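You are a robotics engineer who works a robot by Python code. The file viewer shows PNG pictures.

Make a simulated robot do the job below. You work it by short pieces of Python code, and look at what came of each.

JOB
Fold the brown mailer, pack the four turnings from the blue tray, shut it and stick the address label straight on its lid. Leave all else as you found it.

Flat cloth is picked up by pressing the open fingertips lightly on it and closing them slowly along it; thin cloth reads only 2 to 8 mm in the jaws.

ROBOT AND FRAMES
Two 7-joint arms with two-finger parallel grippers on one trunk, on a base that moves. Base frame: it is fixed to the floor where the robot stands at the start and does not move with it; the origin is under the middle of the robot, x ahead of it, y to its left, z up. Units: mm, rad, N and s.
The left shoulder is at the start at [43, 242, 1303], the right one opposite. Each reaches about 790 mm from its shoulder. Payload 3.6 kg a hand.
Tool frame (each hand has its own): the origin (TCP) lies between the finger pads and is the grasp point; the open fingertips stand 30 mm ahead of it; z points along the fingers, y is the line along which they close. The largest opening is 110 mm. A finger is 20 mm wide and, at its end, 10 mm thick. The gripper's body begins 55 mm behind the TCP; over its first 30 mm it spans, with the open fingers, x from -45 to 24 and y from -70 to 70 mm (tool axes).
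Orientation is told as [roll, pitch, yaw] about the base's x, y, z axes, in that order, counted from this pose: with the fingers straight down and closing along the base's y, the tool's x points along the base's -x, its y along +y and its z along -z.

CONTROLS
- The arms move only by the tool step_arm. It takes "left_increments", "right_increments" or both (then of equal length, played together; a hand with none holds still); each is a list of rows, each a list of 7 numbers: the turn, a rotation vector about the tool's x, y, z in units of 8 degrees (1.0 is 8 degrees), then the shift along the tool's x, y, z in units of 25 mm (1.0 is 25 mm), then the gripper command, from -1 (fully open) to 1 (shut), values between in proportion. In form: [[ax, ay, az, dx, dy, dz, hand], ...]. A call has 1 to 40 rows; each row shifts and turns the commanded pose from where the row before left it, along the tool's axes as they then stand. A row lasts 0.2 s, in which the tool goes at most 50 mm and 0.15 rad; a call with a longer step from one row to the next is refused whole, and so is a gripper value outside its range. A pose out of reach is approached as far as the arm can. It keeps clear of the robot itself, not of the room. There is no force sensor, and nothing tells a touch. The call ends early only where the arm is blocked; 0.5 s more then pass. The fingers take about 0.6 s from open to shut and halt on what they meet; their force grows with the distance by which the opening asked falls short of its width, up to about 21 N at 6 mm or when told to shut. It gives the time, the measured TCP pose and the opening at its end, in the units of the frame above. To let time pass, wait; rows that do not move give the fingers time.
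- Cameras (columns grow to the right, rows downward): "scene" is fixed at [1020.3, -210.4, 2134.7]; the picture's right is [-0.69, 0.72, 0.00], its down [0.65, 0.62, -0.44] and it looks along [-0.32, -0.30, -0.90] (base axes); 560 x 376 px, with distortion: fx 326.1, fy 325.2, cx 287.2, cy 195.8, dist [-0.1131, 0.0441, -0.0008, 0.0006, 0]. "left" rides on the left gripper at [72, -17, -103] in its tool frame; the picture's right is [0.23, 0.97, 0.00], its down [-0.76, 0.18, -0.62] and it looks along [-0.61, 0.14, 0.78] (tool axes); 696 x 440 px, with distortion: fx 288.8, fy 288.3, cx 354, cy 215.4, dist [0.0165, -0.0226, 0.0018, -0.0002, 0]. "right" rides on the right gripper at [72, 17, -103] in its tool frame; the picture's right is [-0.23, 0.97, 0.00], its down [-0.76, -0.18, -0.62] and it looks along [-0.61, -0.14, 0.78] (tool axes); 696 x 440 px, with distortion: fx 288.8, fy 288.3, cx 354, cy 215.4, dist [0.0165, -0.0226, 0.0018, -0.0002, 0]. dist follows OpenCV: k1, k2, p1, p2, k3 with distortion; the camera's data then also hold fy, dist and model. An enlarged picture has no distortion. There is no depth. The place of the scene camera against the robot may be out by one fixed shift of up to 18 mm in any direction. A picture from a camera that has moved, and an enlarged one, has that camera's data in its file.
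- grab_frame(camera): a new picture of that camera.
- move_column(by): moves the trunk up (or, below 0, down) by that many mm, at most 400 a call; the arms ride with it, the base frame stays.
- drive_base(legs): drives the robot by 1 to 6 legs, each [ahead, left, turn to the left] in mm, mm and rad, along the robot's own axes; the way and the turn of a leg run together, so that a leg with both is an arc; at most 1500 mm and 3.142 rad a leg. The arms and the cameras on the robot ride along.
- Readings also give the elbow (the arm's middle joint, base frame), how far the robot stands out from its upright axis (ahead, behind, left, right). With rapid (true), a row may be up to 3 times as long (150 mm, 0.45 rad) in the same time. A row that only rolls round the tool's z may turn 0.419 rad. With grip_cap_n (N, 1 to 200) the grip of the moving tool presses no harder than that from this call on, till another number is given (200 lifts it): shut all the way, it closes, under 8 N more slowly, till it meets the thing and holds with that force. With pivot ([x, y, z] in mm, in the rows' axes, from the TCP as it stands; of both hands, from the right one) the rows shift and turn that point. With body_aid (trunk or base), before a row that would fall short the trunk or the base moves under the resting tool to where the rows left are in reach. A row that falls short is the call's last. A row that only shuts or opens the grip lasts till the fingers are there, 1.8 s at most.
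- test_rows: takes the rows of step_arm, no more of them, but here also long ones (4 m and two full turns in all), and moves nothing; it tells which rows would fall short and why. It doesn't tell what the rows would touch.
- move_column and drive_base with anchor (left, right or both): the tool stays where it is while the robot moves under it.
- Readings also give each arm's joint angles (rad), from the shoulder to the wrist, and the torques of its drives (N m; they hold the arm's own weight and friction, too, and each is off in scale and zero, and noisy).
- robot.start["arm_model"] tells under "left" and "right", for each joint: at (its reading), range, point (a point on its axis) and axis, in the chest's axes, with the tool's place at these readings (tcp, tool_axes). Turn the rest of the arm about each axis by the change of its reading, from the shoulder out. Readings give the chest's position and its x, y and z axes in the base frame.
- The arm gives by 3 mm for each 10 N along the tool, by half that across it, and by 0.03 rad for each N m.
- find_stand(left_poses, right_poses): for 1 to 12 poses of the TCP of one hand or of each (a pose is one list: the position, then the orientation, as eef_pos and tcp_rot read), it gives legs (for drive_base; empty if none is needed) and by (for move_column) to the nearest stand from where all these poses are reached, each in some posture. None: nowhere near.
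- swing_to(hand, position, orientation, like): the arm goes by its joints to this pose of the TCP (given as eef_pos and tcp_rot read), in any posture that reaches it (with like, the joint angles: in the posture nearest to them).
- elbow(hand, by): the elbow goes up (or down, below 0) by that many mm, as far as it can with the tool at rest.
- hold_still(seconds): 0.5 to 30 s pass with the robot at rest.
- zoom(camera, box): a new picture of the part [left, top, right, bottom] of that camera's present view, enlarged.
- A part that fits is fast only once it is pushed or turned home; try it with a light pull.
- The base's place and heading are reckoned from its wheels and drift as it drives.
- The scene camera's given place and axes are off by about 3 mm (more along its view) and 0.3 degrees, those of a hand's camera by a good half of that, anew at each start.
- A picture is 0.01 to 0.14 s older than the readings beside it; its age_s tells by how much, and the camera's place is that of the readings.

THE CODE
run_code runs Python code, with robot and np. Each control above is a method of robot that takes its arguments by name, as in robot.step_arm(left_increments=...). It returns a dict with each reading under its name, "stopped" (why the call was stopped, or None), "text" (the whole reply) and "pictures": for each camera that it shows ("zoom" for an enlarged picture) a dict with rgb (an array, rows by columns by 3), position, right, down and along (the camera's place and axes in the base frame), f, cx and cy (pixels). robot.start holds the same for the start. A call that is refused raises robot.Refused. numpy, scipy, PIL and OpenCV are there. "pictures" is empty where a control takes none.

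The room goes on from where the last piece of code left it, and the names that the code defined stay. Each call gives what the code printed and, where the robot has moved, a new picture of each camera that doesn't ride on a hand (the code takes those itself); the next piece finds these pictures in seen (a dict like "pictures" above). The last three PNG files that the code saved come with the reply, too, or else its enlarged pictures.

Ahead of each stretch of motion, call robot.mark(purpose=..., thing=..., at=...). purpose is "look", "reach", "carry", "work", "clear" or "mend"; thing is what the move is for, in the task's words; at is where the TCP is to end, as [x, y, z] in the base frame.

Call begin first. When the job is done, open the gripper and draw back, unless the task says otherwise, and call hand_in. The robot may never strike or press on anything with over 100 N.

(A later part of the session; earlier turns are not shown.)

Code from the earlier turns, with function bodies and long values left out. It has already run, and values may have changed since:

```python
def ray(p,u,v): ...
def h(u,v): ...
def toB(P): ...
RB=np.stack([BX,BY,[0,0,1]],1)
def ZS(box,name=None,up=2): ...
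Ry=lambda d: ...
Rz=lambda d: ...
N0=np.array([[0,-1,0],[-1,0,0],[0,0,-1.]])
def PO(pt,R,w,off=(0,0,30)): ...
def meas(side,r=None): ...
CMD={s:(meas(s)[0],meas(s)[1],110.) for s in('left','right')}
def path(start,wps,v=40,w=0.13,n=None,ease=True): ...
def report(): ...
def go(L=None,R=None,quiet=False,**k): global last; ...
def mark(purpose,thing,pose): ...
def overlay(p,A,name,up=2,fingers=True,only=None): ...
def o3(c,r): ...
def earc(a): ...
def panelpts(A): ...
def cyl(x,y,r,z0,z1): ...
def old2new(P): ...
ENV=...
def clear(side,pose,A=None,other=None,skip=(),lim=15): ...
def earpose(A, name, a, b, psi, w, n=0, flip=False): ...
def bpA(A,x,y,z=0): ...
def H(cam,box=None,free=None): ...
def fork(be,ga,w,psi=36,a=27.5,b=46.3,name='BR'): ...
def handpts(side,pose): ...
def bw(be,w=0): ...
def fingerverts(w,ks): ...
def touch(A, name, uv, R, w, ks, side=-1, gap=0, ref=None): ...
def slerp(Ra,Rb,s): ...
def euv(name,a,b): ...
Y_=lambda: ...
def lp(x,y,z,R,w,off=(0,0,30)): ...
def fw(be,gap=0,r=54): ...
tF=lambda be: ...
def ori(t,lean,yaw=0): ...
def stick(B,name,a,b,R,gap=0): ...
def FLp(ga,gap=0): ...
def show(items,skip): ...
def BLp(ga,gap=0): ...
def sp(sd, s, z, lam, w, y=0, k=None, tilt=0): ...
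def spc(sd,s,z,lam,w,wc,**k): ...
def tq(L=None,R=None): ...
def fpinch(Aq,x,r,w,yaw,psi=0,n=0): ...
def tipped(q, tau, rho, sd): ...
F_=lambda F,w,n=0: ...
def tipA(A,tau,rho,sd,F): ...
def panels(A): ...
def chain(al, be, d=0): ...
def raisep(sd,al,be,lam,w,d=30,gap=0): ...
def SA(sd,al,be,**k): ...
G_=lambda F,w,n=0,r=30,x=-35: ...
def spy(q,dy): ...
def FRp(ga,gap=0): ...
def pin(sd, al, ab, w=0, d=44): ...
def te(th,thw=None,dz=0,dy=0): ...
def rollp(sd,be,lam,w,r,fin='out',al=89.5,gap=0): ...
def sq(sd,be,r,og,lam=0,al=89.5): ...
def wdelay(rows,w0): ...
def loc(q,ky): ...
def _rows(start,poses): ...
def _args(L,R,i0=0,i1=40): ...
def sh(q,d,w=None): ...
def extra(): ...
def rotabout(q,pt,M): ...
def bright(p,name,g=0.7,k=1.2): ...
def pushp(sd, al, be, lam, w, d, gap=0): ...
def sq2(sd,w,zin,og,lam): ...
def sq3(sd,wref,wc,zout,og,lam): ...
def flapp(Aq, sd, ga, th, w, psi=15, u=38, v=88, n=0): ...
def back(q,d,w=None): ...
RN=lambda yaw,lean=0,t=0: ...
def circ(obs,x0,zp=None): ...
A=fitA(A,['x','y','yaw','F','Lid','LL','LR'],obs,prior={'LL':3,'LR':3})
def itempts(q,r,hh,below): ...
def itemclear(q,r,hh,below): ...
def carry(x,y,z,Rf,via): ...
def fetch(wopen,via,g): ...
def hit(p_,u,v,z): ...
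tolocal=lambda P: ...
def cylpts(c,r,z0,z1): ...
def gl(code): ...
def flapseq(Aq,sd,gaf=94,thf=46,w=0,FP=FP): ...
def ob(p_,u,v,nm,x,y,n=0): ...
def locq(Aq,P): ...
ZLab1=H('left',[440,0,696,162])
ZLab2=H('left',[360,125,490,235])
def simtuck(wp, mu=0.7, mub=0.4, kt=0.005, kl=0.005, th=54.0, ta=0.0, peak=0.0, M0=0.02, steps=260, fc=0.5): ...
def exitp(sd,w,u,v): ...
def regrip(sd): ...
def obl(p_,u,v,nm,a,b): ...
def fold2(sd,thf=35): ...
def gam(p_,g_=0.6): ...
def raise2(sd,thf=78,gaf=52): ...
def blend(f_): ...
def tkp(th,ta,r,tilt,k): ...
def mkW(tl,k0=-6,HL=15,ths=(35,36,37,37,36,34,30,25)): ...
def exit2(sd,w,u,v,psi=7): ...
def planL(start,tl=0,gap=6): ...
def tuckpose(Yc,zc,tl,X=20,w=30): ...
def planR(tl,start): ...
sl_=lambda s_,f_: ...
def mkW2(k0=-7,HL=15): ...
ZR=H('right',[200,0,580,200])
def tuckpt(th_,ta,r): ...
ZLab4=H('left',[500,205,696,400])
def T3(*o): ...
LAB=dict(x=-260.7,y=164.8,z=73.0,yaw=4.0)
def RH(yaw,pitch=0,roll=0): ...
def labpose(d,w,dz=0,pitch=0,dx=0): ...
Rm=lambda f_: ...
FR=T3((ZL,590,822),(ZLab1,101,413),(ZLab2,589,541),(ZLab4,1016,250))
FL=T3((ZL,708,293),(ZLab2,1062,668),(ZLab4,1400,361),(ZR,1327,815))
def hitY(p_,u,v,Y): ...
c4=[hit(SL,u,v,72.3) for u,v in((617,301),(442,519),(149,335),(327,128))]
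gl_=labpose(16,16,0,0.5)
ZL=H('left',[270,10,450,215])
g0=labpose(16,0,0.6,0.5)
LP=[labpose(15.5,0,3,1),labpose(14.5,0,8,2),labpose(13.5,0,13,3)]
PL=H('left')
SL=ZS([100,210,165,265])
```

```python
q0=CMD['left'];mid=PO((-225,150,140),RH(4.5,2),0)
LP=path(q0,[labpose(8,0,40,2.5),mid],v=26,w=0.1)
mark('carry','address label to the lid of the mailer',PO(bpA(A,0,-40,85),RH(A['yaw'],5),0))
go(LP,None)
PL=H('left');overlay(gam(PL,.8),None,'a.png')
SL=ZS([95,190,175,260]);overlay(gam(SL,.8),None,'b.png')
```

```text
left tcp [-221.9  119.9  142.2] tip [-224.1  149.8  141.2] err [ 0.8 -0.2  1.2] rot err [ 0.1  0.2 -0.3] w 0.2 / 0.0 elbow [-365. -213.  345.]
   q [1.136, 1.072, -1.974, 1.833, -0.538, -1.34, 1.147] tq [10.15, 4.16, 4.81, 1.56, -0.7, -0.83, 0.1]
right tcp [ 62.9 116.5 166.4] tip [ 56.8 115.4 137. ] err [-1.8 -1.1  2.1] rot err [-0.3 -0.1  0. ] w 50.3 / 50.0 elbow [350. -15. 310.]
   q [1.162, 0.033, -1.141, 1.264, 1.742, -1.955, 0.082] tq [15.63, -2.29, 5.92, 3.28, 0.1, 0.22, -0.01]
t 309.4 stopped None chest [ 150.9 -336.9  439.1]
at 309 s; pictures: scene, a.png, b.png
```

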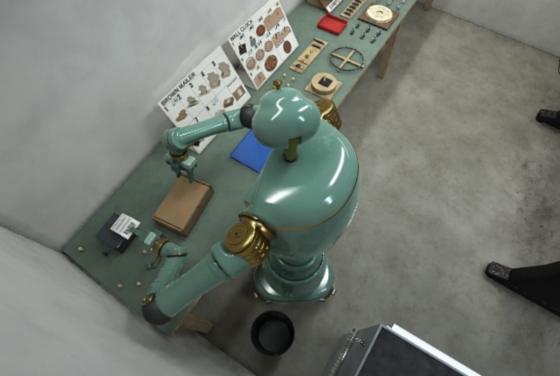

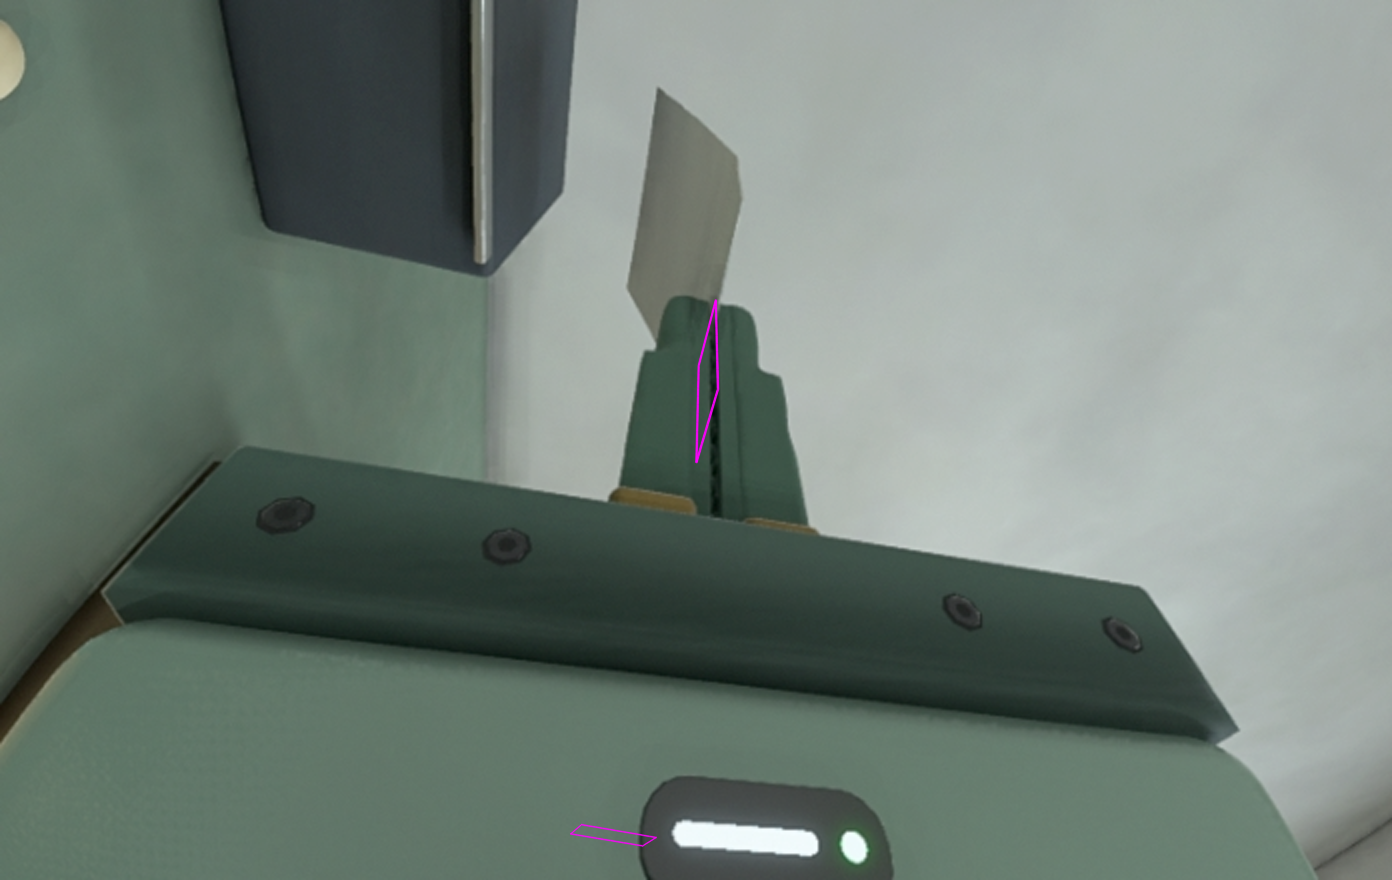

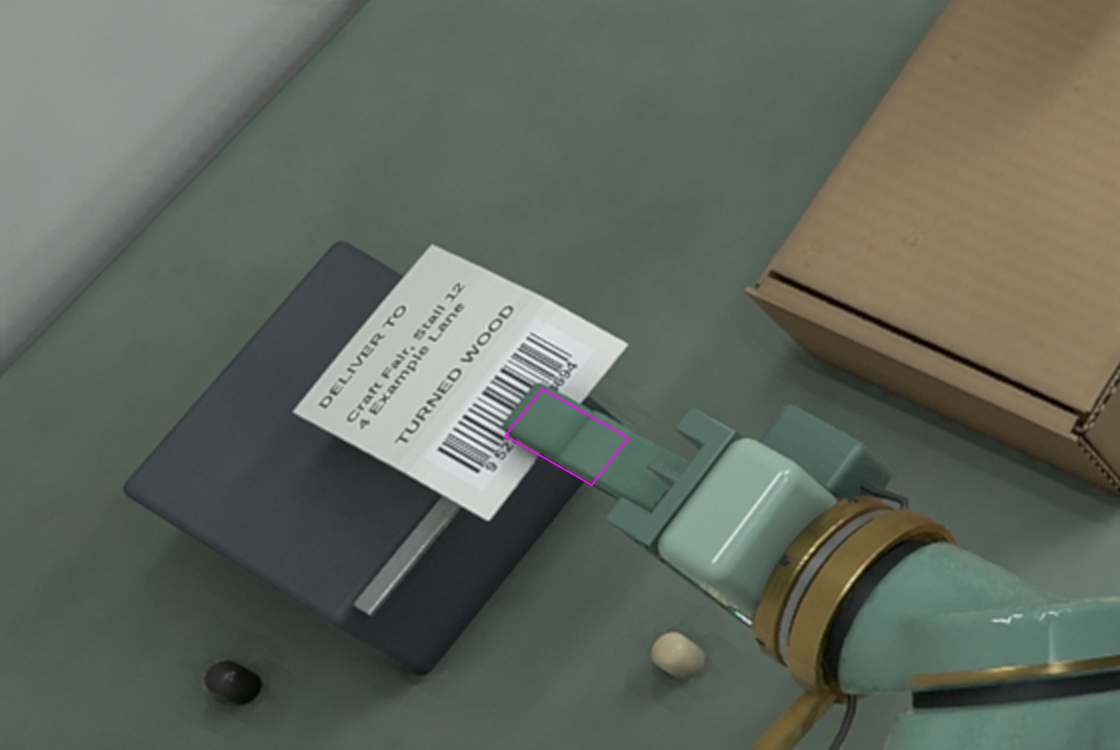

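```python
q=meas('left');tipL=q[0]+q[1][:,2]*30
def inhand(P): d=q[1].T@(P-tipL);return np.round([-d[0],d[2],d[1]],1)  # right, ahead, up
for n_,o in(('farL',((PL,658,88),(SL,293,412))),('farR',((PL,627,287),(SL,433,244))),('nearL',((PL,742,198),(SL,489,522))),('hingeL',((PL,738,157),(SL,424,482)))):
    P,r=T3(*o);print(n_,inhand(P),r)
T_=lambda u,v,z:inhand(hit(SL,u,v,z))
print(T_(489,522,141.7),T_(629,344,141.7))
# lid pose
S=ZS([148,170,220,240]);overlay(gam(S,.8),A,'b.png',only=('Lid',),fingers=False)
PR=H('right');overlay(gam(PR,.8),A,'a.png',only=('Lid',),fingers=False)
```

```text
farL [-38.2  93.9 -26.1] [0.4, 0.4]
farR [ 37.6  94.5 -26.4] [0.8, 0.8]
nearL [-38.8 -15.5  -1.9] [1.1, 1.1]
hingeL [-38.7  15.3  -1.7] [1.7, 1.7]
[-37.8 -17.   -0.2] [ 38.1 -16.7   0.1]
at 309 s; pictures: b.png, a.png
```

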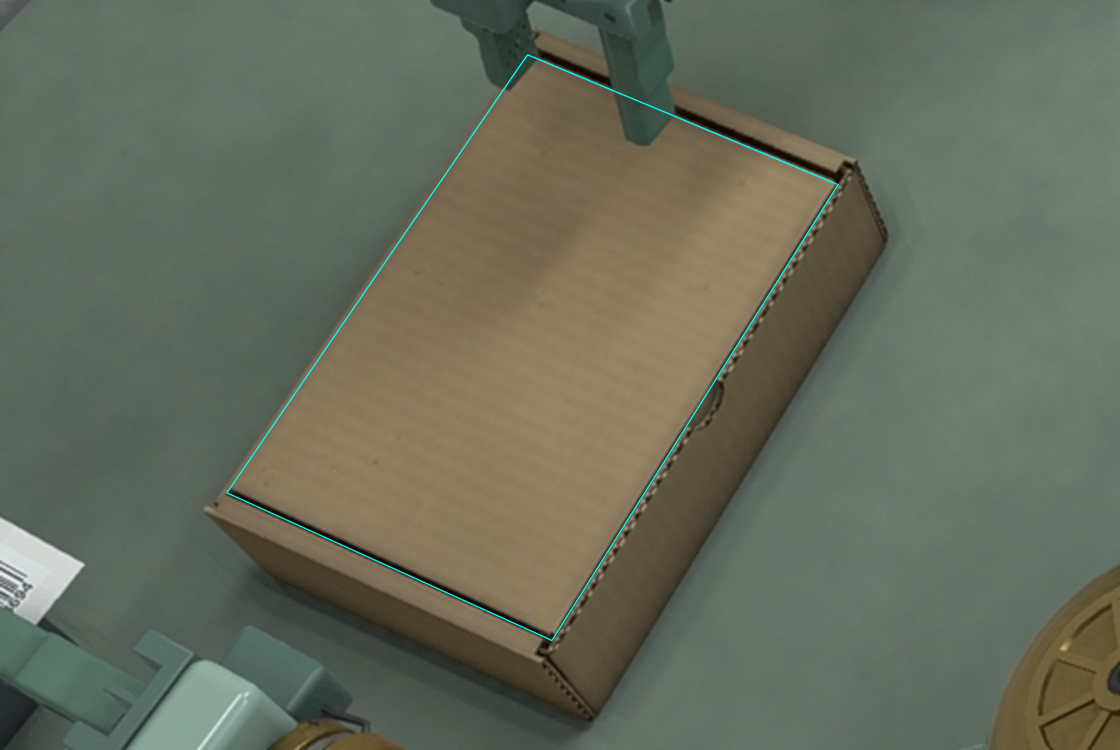

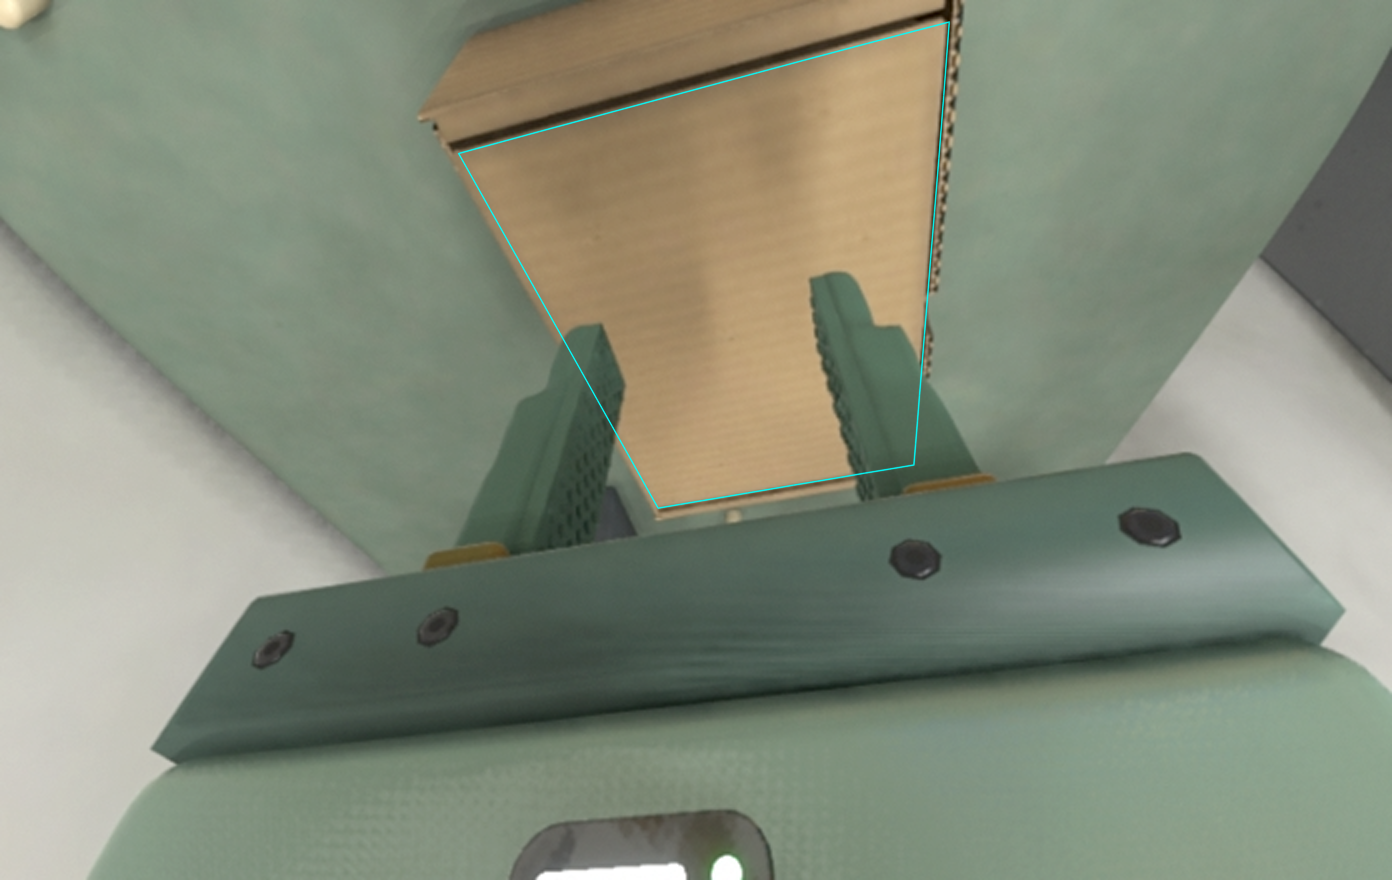

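```python
A.update(x=-14.7,y=101.5,yaw=8.3,B=90.5);A['Lid']=180-A['B']
def lab2(Yt,zt,pitch,w=0,X=0.3): return PO(bpA(A,X,Yt,zt),RH(A['yaw']-0.2,pitch),w)
hov=lab2(-36.3,108,3)
LP=path(CMD['left'],[PO((-110,92,138),RH(6.5,2.5),0),hov],v=34,w=0.1)
for q in LP: print(loc(q,0),clear('left',q,A,CMD['right'],lim=15))
t=tq(LP,None);print(t)
if t.startswith('every'):
    go(LP,None)
    PL=H('left');overlay(gam(PL,.8),A,'c.png',only=('Lid',))
    PR=H('right');overlay(gam(PR,.8),A,'a.png',only=('Lid',))
    S=ZS([148,170,220,240]);overlay(gam(S,.8),A,'b.png',only=('Lid',))
```

```text
[-190.1   69.   140. ] []
[-167.9   51.   139.7] []
[-145.2   34.4  139.3] ['body-SL 13', 'body-TL 13']
[-122.1   19.2  138.8] ['body-F 14', 'body-Lid 14', 'body-Tuck 14', 'body-SL 13', 'body-TL 13', 'body-IL 13', 'body-LL 15']
[-98.4   5.8 138.1] ['body-F 14', 'body-SL 14']
[-74.4  -6.3 135.3] []
[-49.9 -17.5 128.5] []
[-25.  -27.6 118.9] []
[ -7.3 -33.8 111.3] []
[  0.3 -36.3 108. ] []
every row is in reach
left tcp [ -3.7  34.9 110.7] tip [ -7.8  64.5 109. ] err [ 1.3 -1.1  1.1] rot err [-0.2  0.1 -0.1] w 0.2 / 0.0 elbow [-247. -179.  220.]
   q [0.744, 0.569, -1.782, 1.957, -0.234, -2.037, 0.944] tq [9.23, 1.93, 3.66, 4.4, -0.85, -0.7, 0.01]
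right tcp [ 63.  116.5 166.5] tip [ 56.9 115.5 137.1] err [-1.7 -1.1  2.2] rot err [-0.3 -0.1  0. ] w 50.3 / 50.0 elbow [352. -16. 309.]
   q [1.166, 0.035, -1.141, 1.267, 1.745, -1.957, 0.086] tq [15.45, -2.38, 5.95, 3.04, 0.12, 0.23, -0.05]
t 311.7 stopped None chest [ 150.6 -336.7  439.6]
at 312 s; pictures: scene, c.png, a.png, b.png
```

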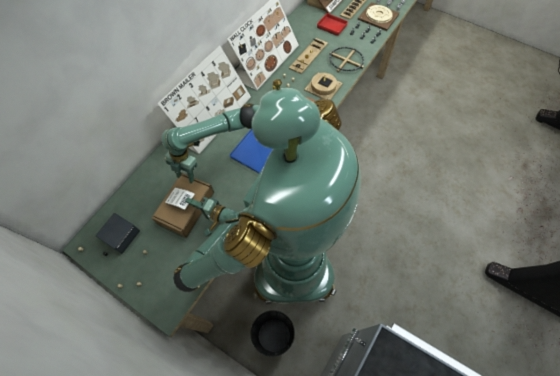

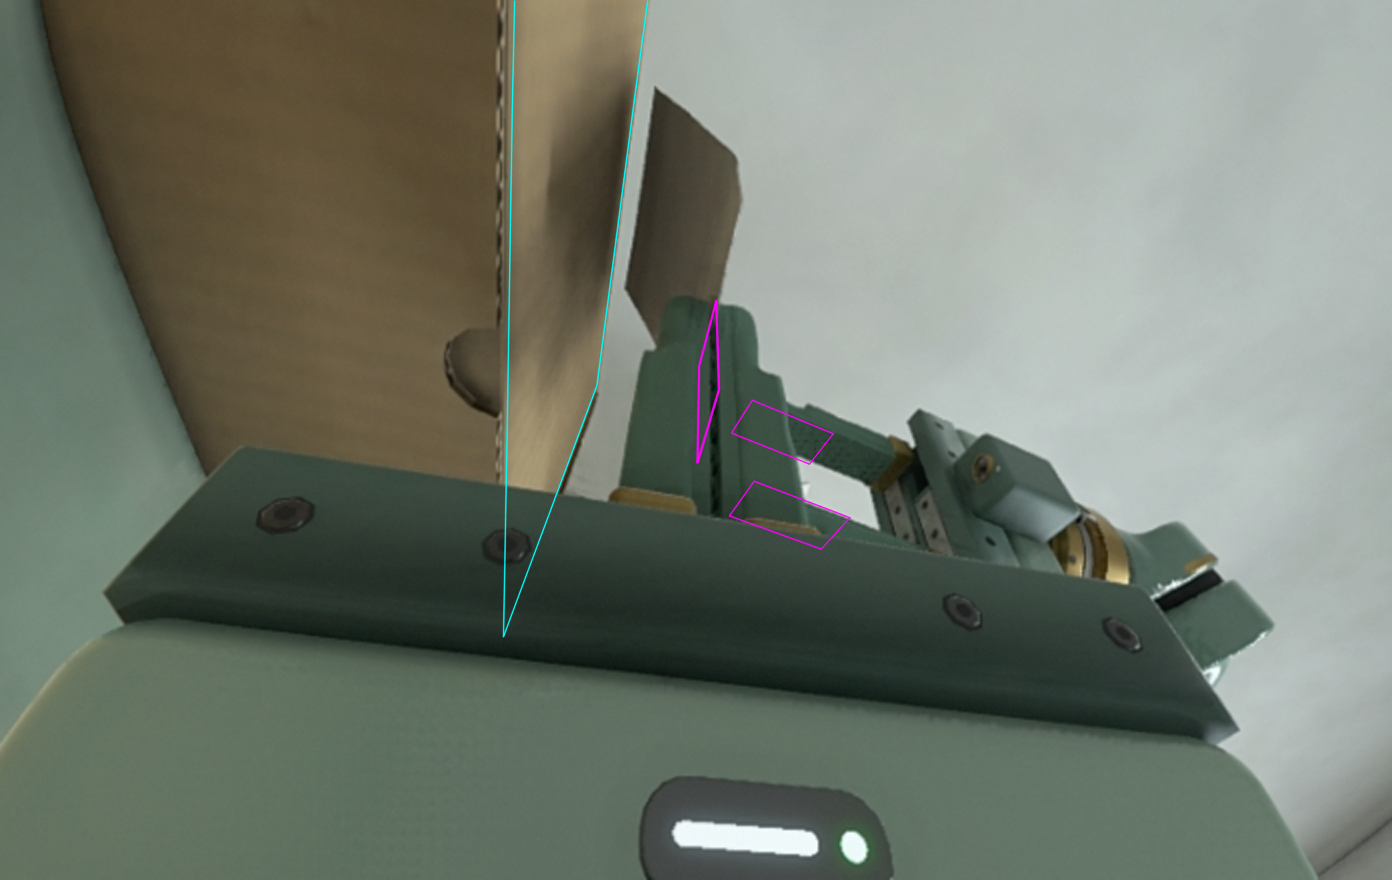

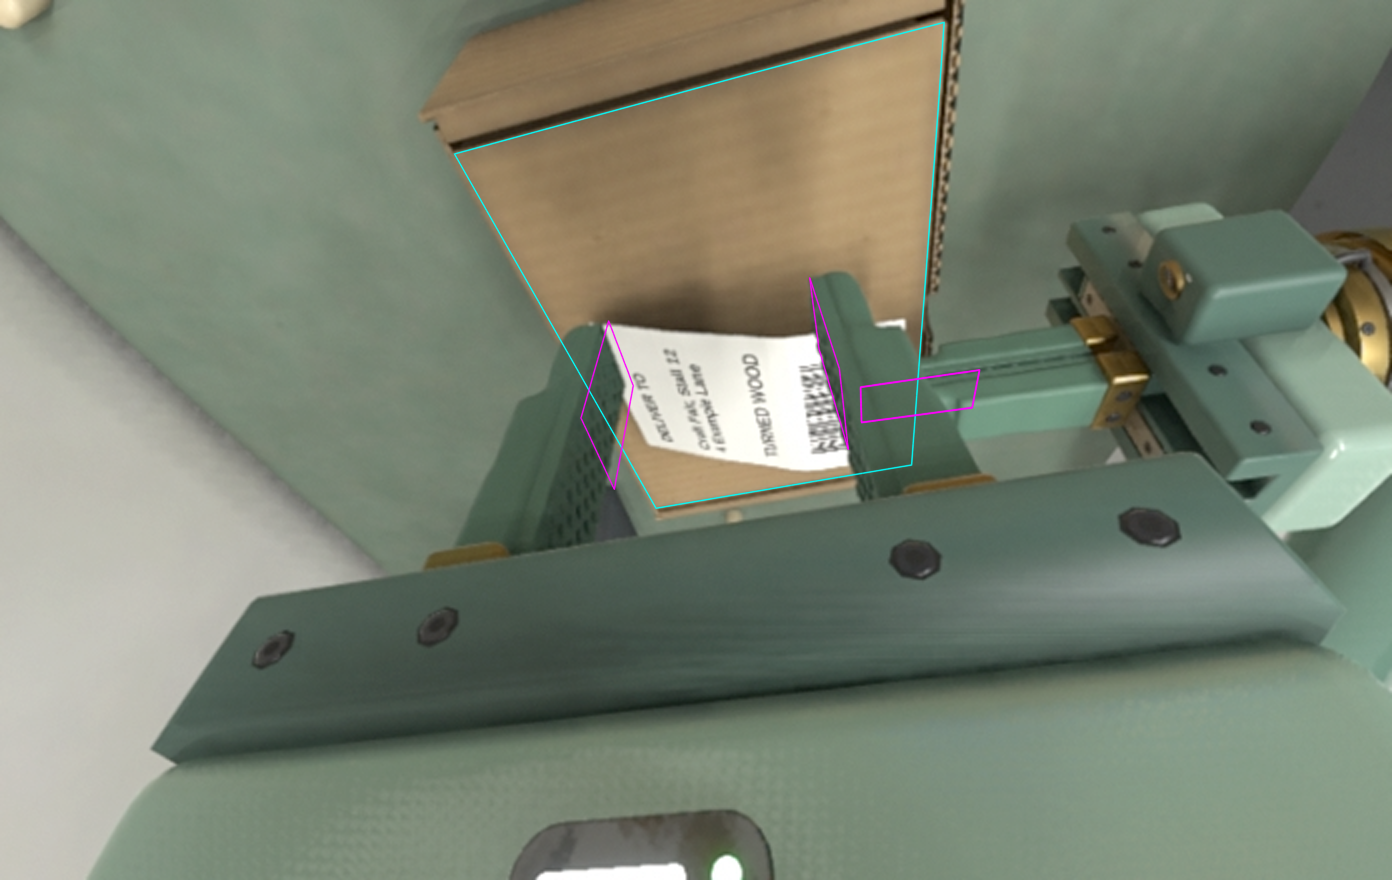

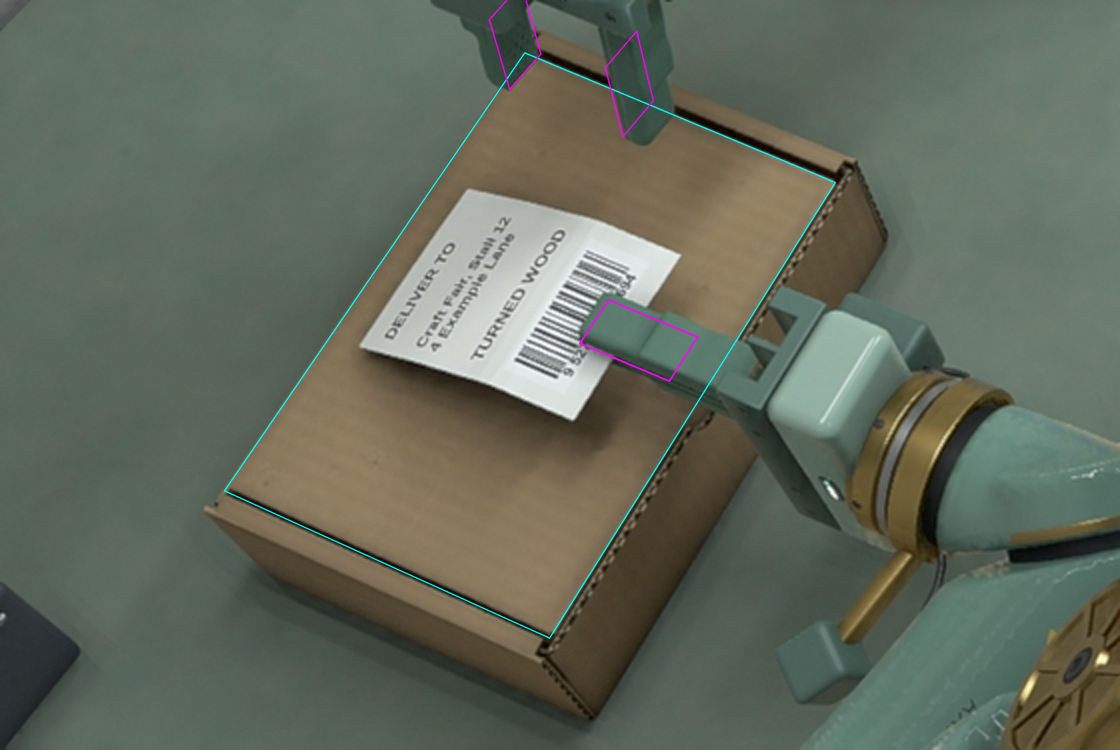

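```python
lid=[hit(S,u,v,70.6) for u,v in((836,183),(552,636),(229,489),(530,56))]
print('lid corners local',[np.round(locq(A,P)[:2],1).tolist() for P in lid])
for n_,o in(('farL',((PL,655,87),(S,359,346),(PR,648,445))),('farR',((PL,626,288),(S,467,188),(PR,608,323))),('nearL',((PL,742,198),(S,573,422))),('nearR',((S,681,256),(PR,905,320)))):
    P,r=T3(*o);print(n_,np.round(locq(A,P),1),r)
print([np.round(locq(A,hit(S,u,v,z_))[:2],1).tolist() for u,v,z_ in((359,346,77.5),(467,188,77.5),(573,422,110),(681,256,110))])
```

```text
lid corners local [[104.0, -73.4], [-104.9, -73.4], [-104.6, 70.6], [103.7, 69.0]]
farL [-36.2  56.1  77.1] [0.6, 0.9, 0.7]
farR [38.2 51.4 78.3] [1.2, 2.9, 2.8]
nearL [-37.6 -52.3 108.1] [0.7, 0.7]
nearR [ 38.5 -52.7 108.5] [0.3, 0.3]
[[-35.6, 55.3], [39.9, 55.1], [-37.5, -53.4], [38.2, -53.8]]
at 312 s; pictures: none, as the robot has not moved
```

```python
def lab2(Yt,zt,pitch,w=0,X=-0.6): return PO(bpA(A,X,Yt,zt),RH(A['yaw']+0.2,pitch),w)
LP=[lab2(-36,104.5,3),lab2(-36.2,100.5,3.3),lab2(-37.8,95,5),lab2(-39,89.5,7),lab2(-39.6,86,8),lab2(-39.7,85.2,8)]
def prs(Yc,z,lean,w=18,X=0): return lp(X,Yc,z,Ry(lean)@Rz(90)@N0,w,(10,0,30)) if False else lp(X,Yc,z,Ry(lean)@Rz(90)@N0,w)
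for lean in(4,7,10): print(lean,tq(None,[prs(28.5,95,lean),prs(28.5,68,lean)])[:110])
print(clear('left',LP[-1],A,prs(28.5,71,7),lim=10))
```

```text
4 right hand would fall short: row 2 (row 2: joint 2 at its end (1 is at the shoulder); short by 27.0 mm and 0.0
7 every row is in reach
10 every row is in reach
['f--F 5', 'f--Lid 3', 'f--Tuck 4']
at 312 s; pictures: scene
```

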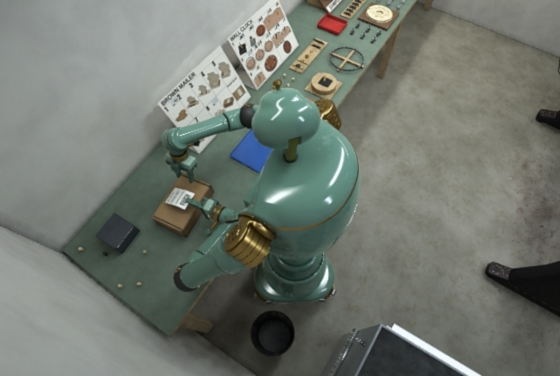

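```python
RP=path(CMD['right'],[prs(22,128,10,30,40),prs(29,98,9,18,-4)],v=20,w=0.1,n=len(LP)+1)
t=tq(LP,RP+[prs(29,68,9,18,-4)]);print(t)
if t.startswith('every'):
    mark('work','lay the address label on the lid',LP[-1])
    go(LP,RP)
    PL=H('left',[180,0,500,230]);overlay(gam(PL,.8),A,'c.png',only=('Lid',))
    PR=H('right');overlay(gam(PR,.8),A,'a.png',only=('Lid',))
    S=ZS([148,170,220,240]);overlay(gam(S,.8),A,'b.png',only=('Lid',))
```

```text
every row is in reach
left tcp [-3.7 32.  89.9] tip [-8.1 61.4 85.7] err [ 1.4 -0.7  0.5] rot err [-0.  -0.1 -0.1] w 0.2 / 0.0 elbow [-247. -183.  215.]
   q [0.719, 0.567, -1.765, 1.943, -0.188, -1.995, 0.93] tq [9.16, 1.49, 3.46, 4.21, -0.89, -0.72, 0.04]
right tcp [-20.5 129.7 127.3] tip [-25.1 128.9  97.7] err [-2.3 -0.6 -0.3] rot err [-0.3 -0.   0.1] w 18.1 / 18.0 elbow [237. -46. 338.]
   q [1.23, -0.356, -1.161, 0.623, 1.553, -1.742, -0.206] tq [14.93, -3.72, 3.67, 3.59, 0.07, 0.19, 0.02]
t 313.7 stopped None chest [ 150.6 -336.6  439.6]
at 314 s; pictures: scene, c.png, a.png, b.png
```

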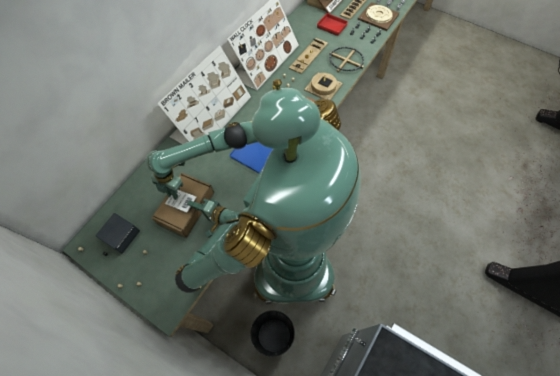

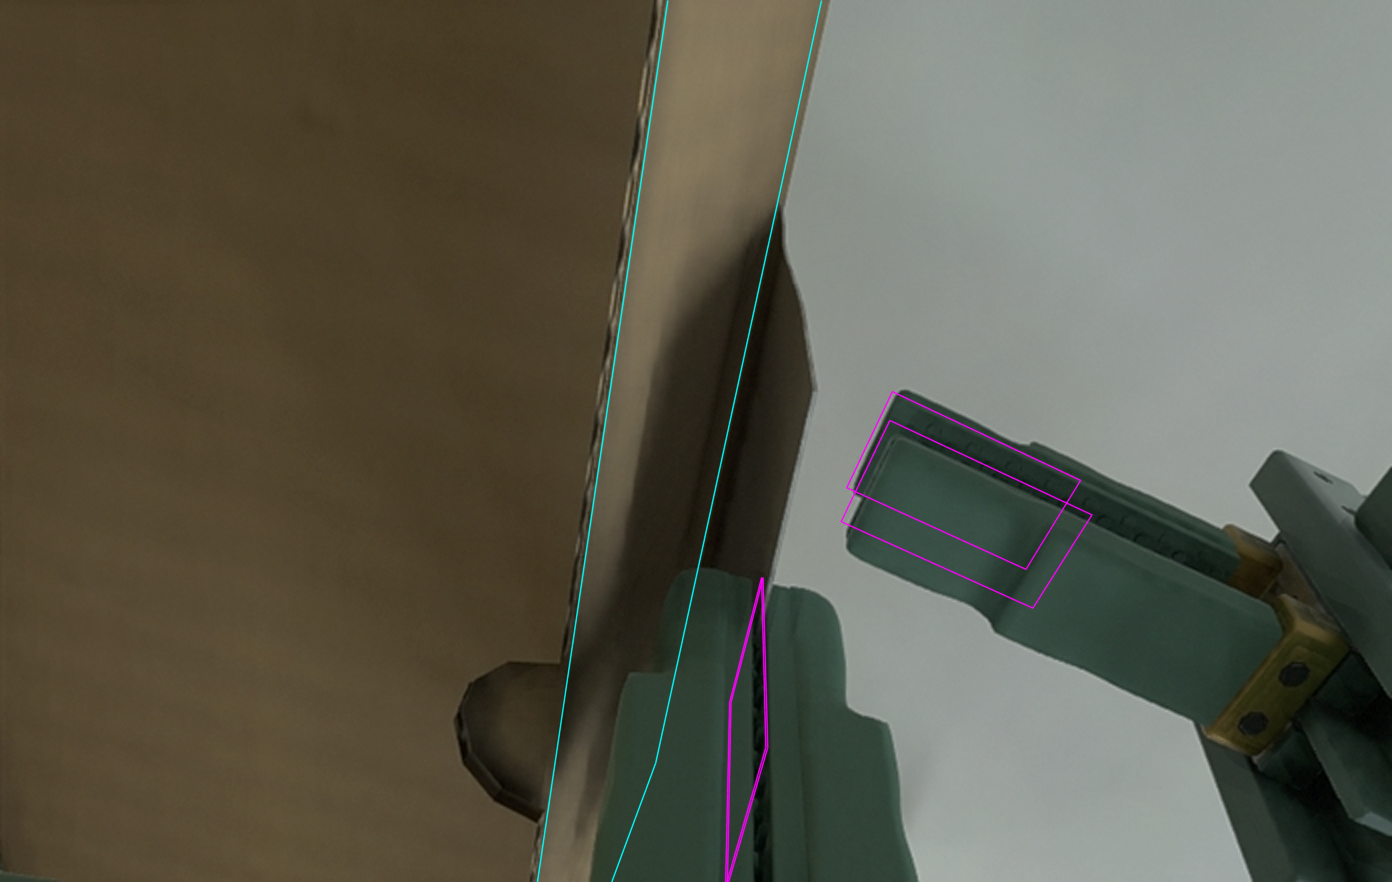

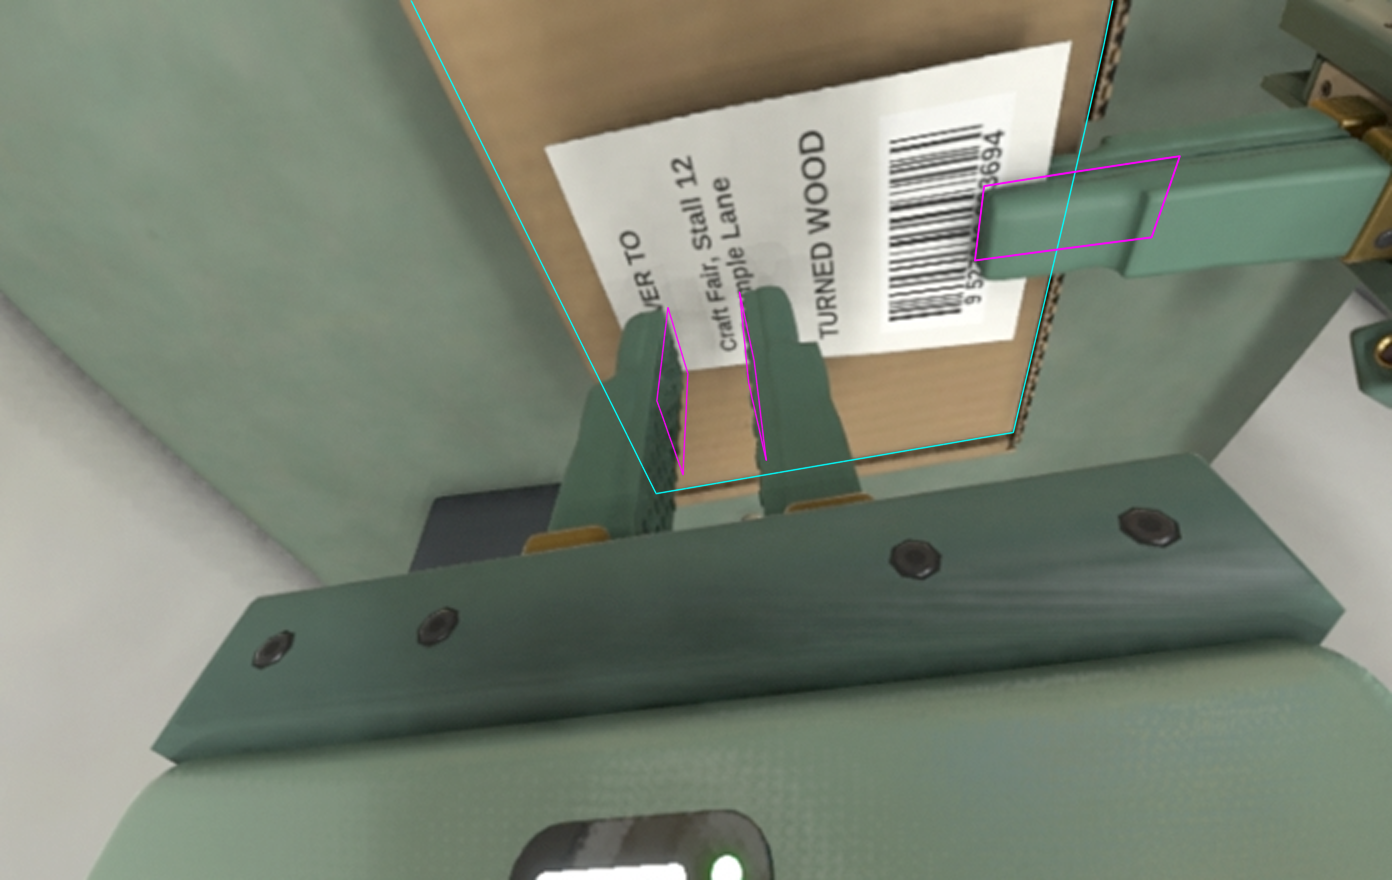

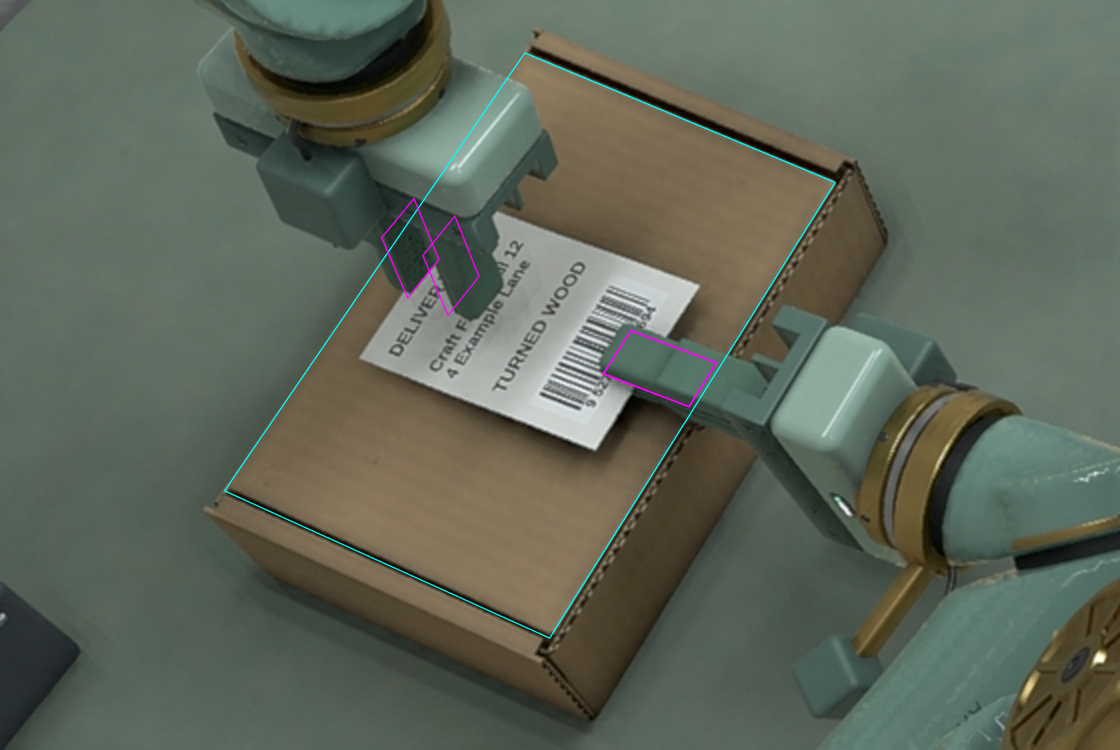

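```python
print([np.round(locq(A,hit(S,u,v,z_))[:2],1).tolist() for u,v,z_ in((359,357,71),(595,450,88),(700,285,88))])
print([np.round(locq(A,hit(PR,u,v,z_))[:2],1).tolist() for u,v,z_ in((545,148,71),(1071,41,88),(1012,339,88))])
RP=[prs(29.5,85,9,18,-3),prs(29.5,75,9,18,-3),prs(29.5,70.5,9,18,-3),prs(29.5,69,9,18,-3),prs(29.5,69,9,18,-3)]
mark('work','press the far half of the address label down',RP[-1])
go(None,RP)
PL=H('left',[180,0,500,230]);overlay(gam(PL,.8),A,'c.png',only=('Lid',))
PR=H('right');overlay(gam(PR,.8),A,'a.png',only=('Lid',))
```

```text
[[-37.9, 56.4], [-38.3, -56.2], [37.5, -56.1]]
[[37.8, 58.5], [38.3, -53.3], [-37.1, -53.2]]
left tcp [-4.1 32.2 89.8] tip [-8.5 61.6 85.5] err [ 1.1 -0.6  0.4] rot err [-0.2  0.   0. ] w 0.2 / 0.0 elbow [-246. -185.  214.]
   q [0.721, 0.567, -1.765, 1.943, -0.185, -1.991, 0.929] tq [9.57, 1.36, 4.19, 5.05, -1.4, -1.15, 0.01]
right tcp [-19.9 130.9 103.9] tip [-24.4 129.9  74.3] err [-2.6 -0.   5.3] rot err [-0.5 -0.3  0.3] w 18.8 / 18.0 elbow [222. -53. 335.]
   q [1.213, -0.403, -1.164, 0.489, 1.506, -1.648, -0.316] tq [11.88, -3.32, 2.23, 2.55, -0.14, 0.31, 0.0]
t 314.8 stopped None chest [ 150.7 -337.2  439.7]
at 315 s; pictures: scene, c.png, a.png
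```

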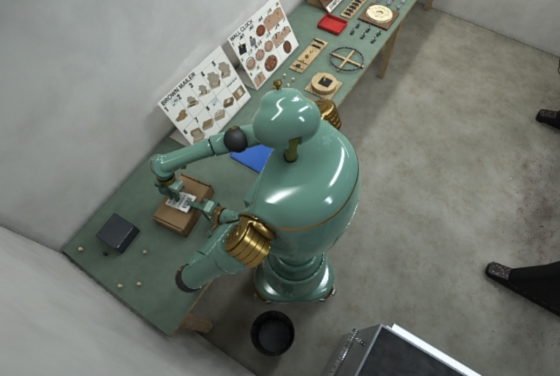

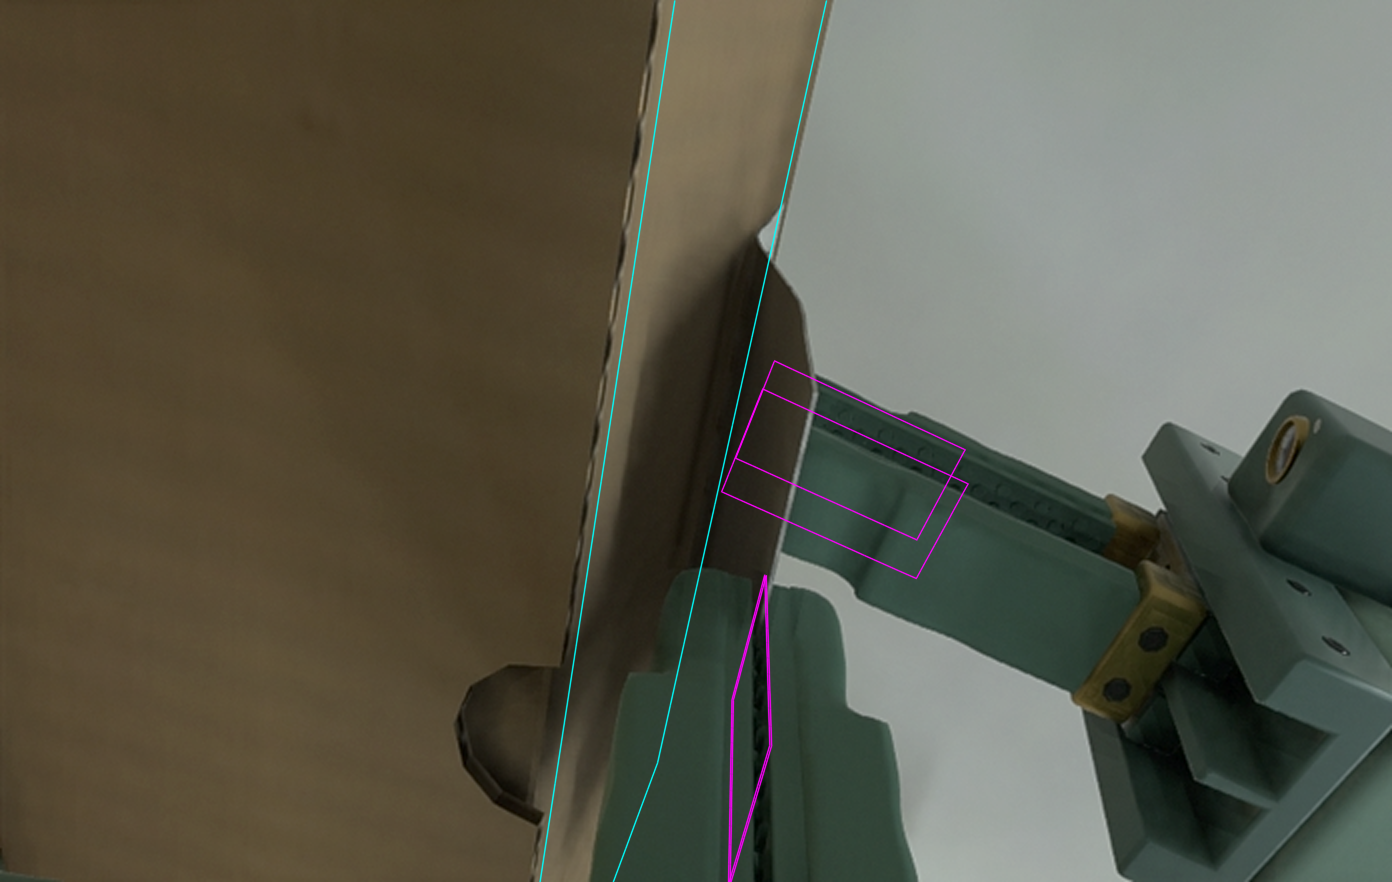

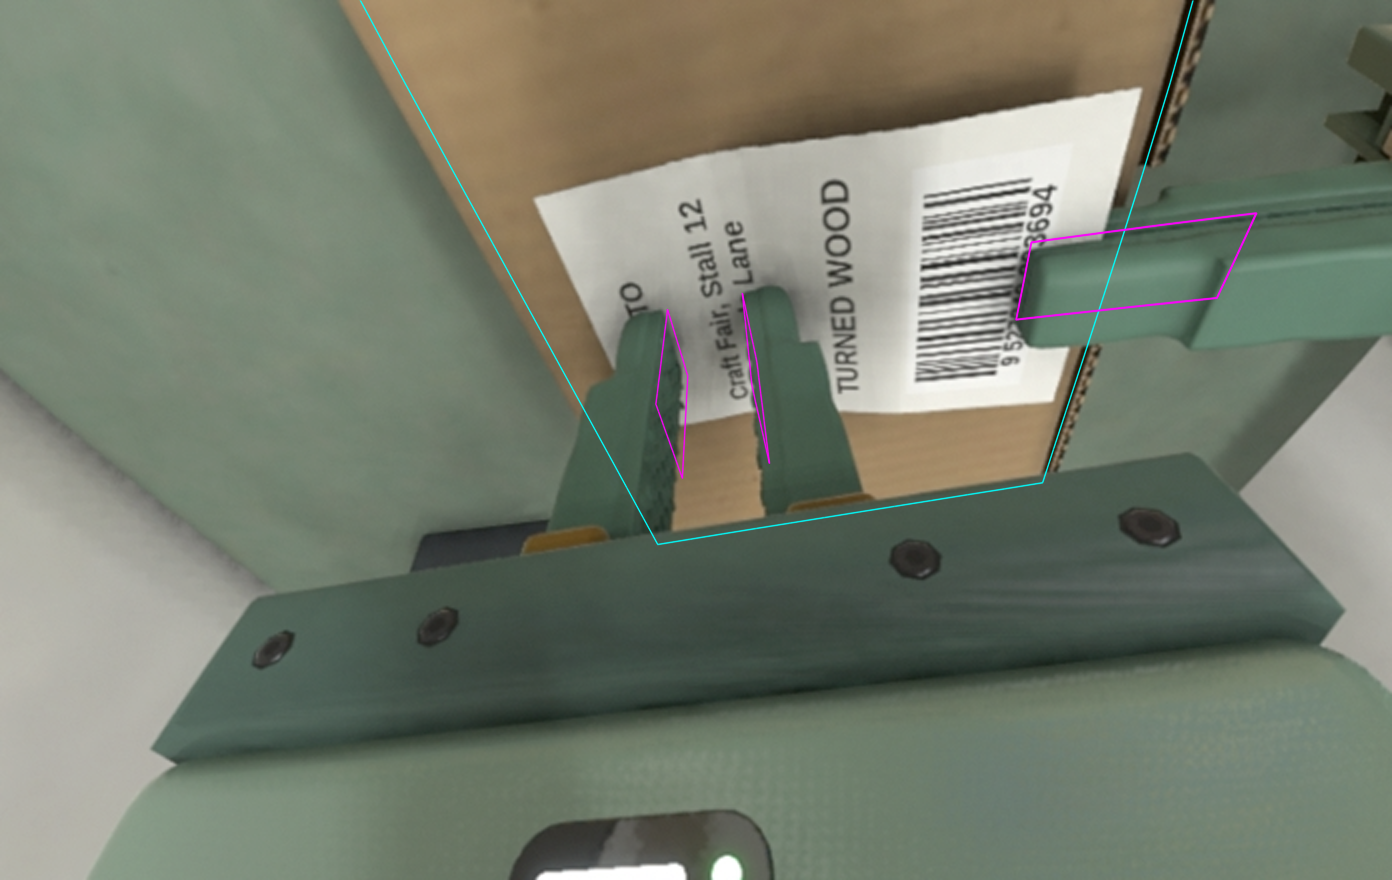

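```python
o_=lab2(-39.7,87.5,8,7)
LP=[o_,lab2(-47,89.3,8,8),lab2(-62,91,8,8),lab2(-76,94,8,10,-6)]
LP+=path(LP[-1],[PO(bpA(A,-50,-92,108),RH(A['yaw']+2,12),30),PO(bpA(A,-150,-96,150),RH(A['yaw'],22),60)],v=36,w=0.1)
for q in LP: print(loc(q,0),round(q[2]),clear('left',q,A,CMD['right'],lim=8))
t=tq(LP,None);print(t)
if t.startswith('every'):
    mark('clear','address label: let go of its near end',LP[-1])
    go(LP[:4],None,quiet=True)
    PL=H('left',[180,0,500,230]);overlay(gam(PL,.8),A,'c.png',only=('Lid',))
    PR=H('right');overlay(gam(PR,.8),A,'a.png',only=('Lid',));report()
```

```text
[ -0.6 -39.7  87.5] 7 ['f--F 4', 'f--Lid 2', 'f--Tuck 3']
[ -0.6 -47.   89.3] 8 ['f--F 4', 'f--Lid 3', 'f--Tuck 3']
[ -0.6 -62.   91. ] 8 ['f--Lid 7', 'f--Tuck 8']
[ -6. -76.  94.] 10 []
[-19.2 -82.   97.9] 16 []
[-45.6 -91.2 106.4] 28 []
[-71.3 -94.8 116. ] 37 []
[-97.2 -97.3 126.4] 44 []
[-123.4  -97.9  137.7] 52 []
[-142.   -96.9  146.2] 58 []
[-150.  -96.  150.] 60 []
left hand would fall short: row 11 (row 11: joint 4 at its end (1 is at the shoulder); short by 6.0 mm and 0.017 rad; the last pose is in reach with the trunk moved by 50.0 mm; with body_aid the robot looks for a place from which
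at 315 s; pictures: scene
```

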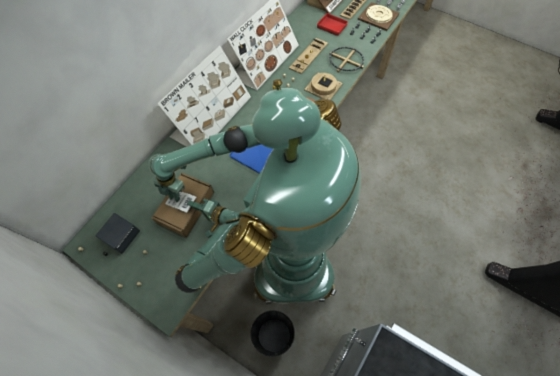

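```python
mark('clear','address label: let go of its near end',LP[3])
go(LP[:4],None)
PL=H('left',[180,0,500,230]);overlay(gam(PL,.8),A,'c.png',only=('Lid',))
PR=H('right');overlay(gam(PR,.8),A,'a.png',only=('Lid',))
```

```text
left tcp [-4.9 -5.4 99.5] tip [-9.3 24.  95.4] err [ 0.3 -1.5  1.3] rot err [ 0.2  0.3 -0.1] w 8.4 / 10.0 elbow [-256. -202.  208.]
   q [0.653, 0.595, -1.775, 2.039, -0.216, -2.091, 0.929] tq [7.22, 1.48, 3.29, 4.76, -0.92, -0.81, 0.01]
right tcp [-20.3 130.5 101.6] tip [-24.8 129.7  72. ] err [-3.  -0.5  3. ] rot err [-0.2 -0.3  0. ] w 18.0 / 18.0 elbow [225. -55. 334.]
   q [1.21, -0.403, -1.169, 0.489, 1.499, -1.639, -0.318] tq [14.05, -4.24, 2.91, 3.22, 0.12, 0.26, -0.01]
t 316.1 stopped None chest [ 150.7 -337.1  440.1]
at 316 s; pictures: scene, c.png, a.png
```

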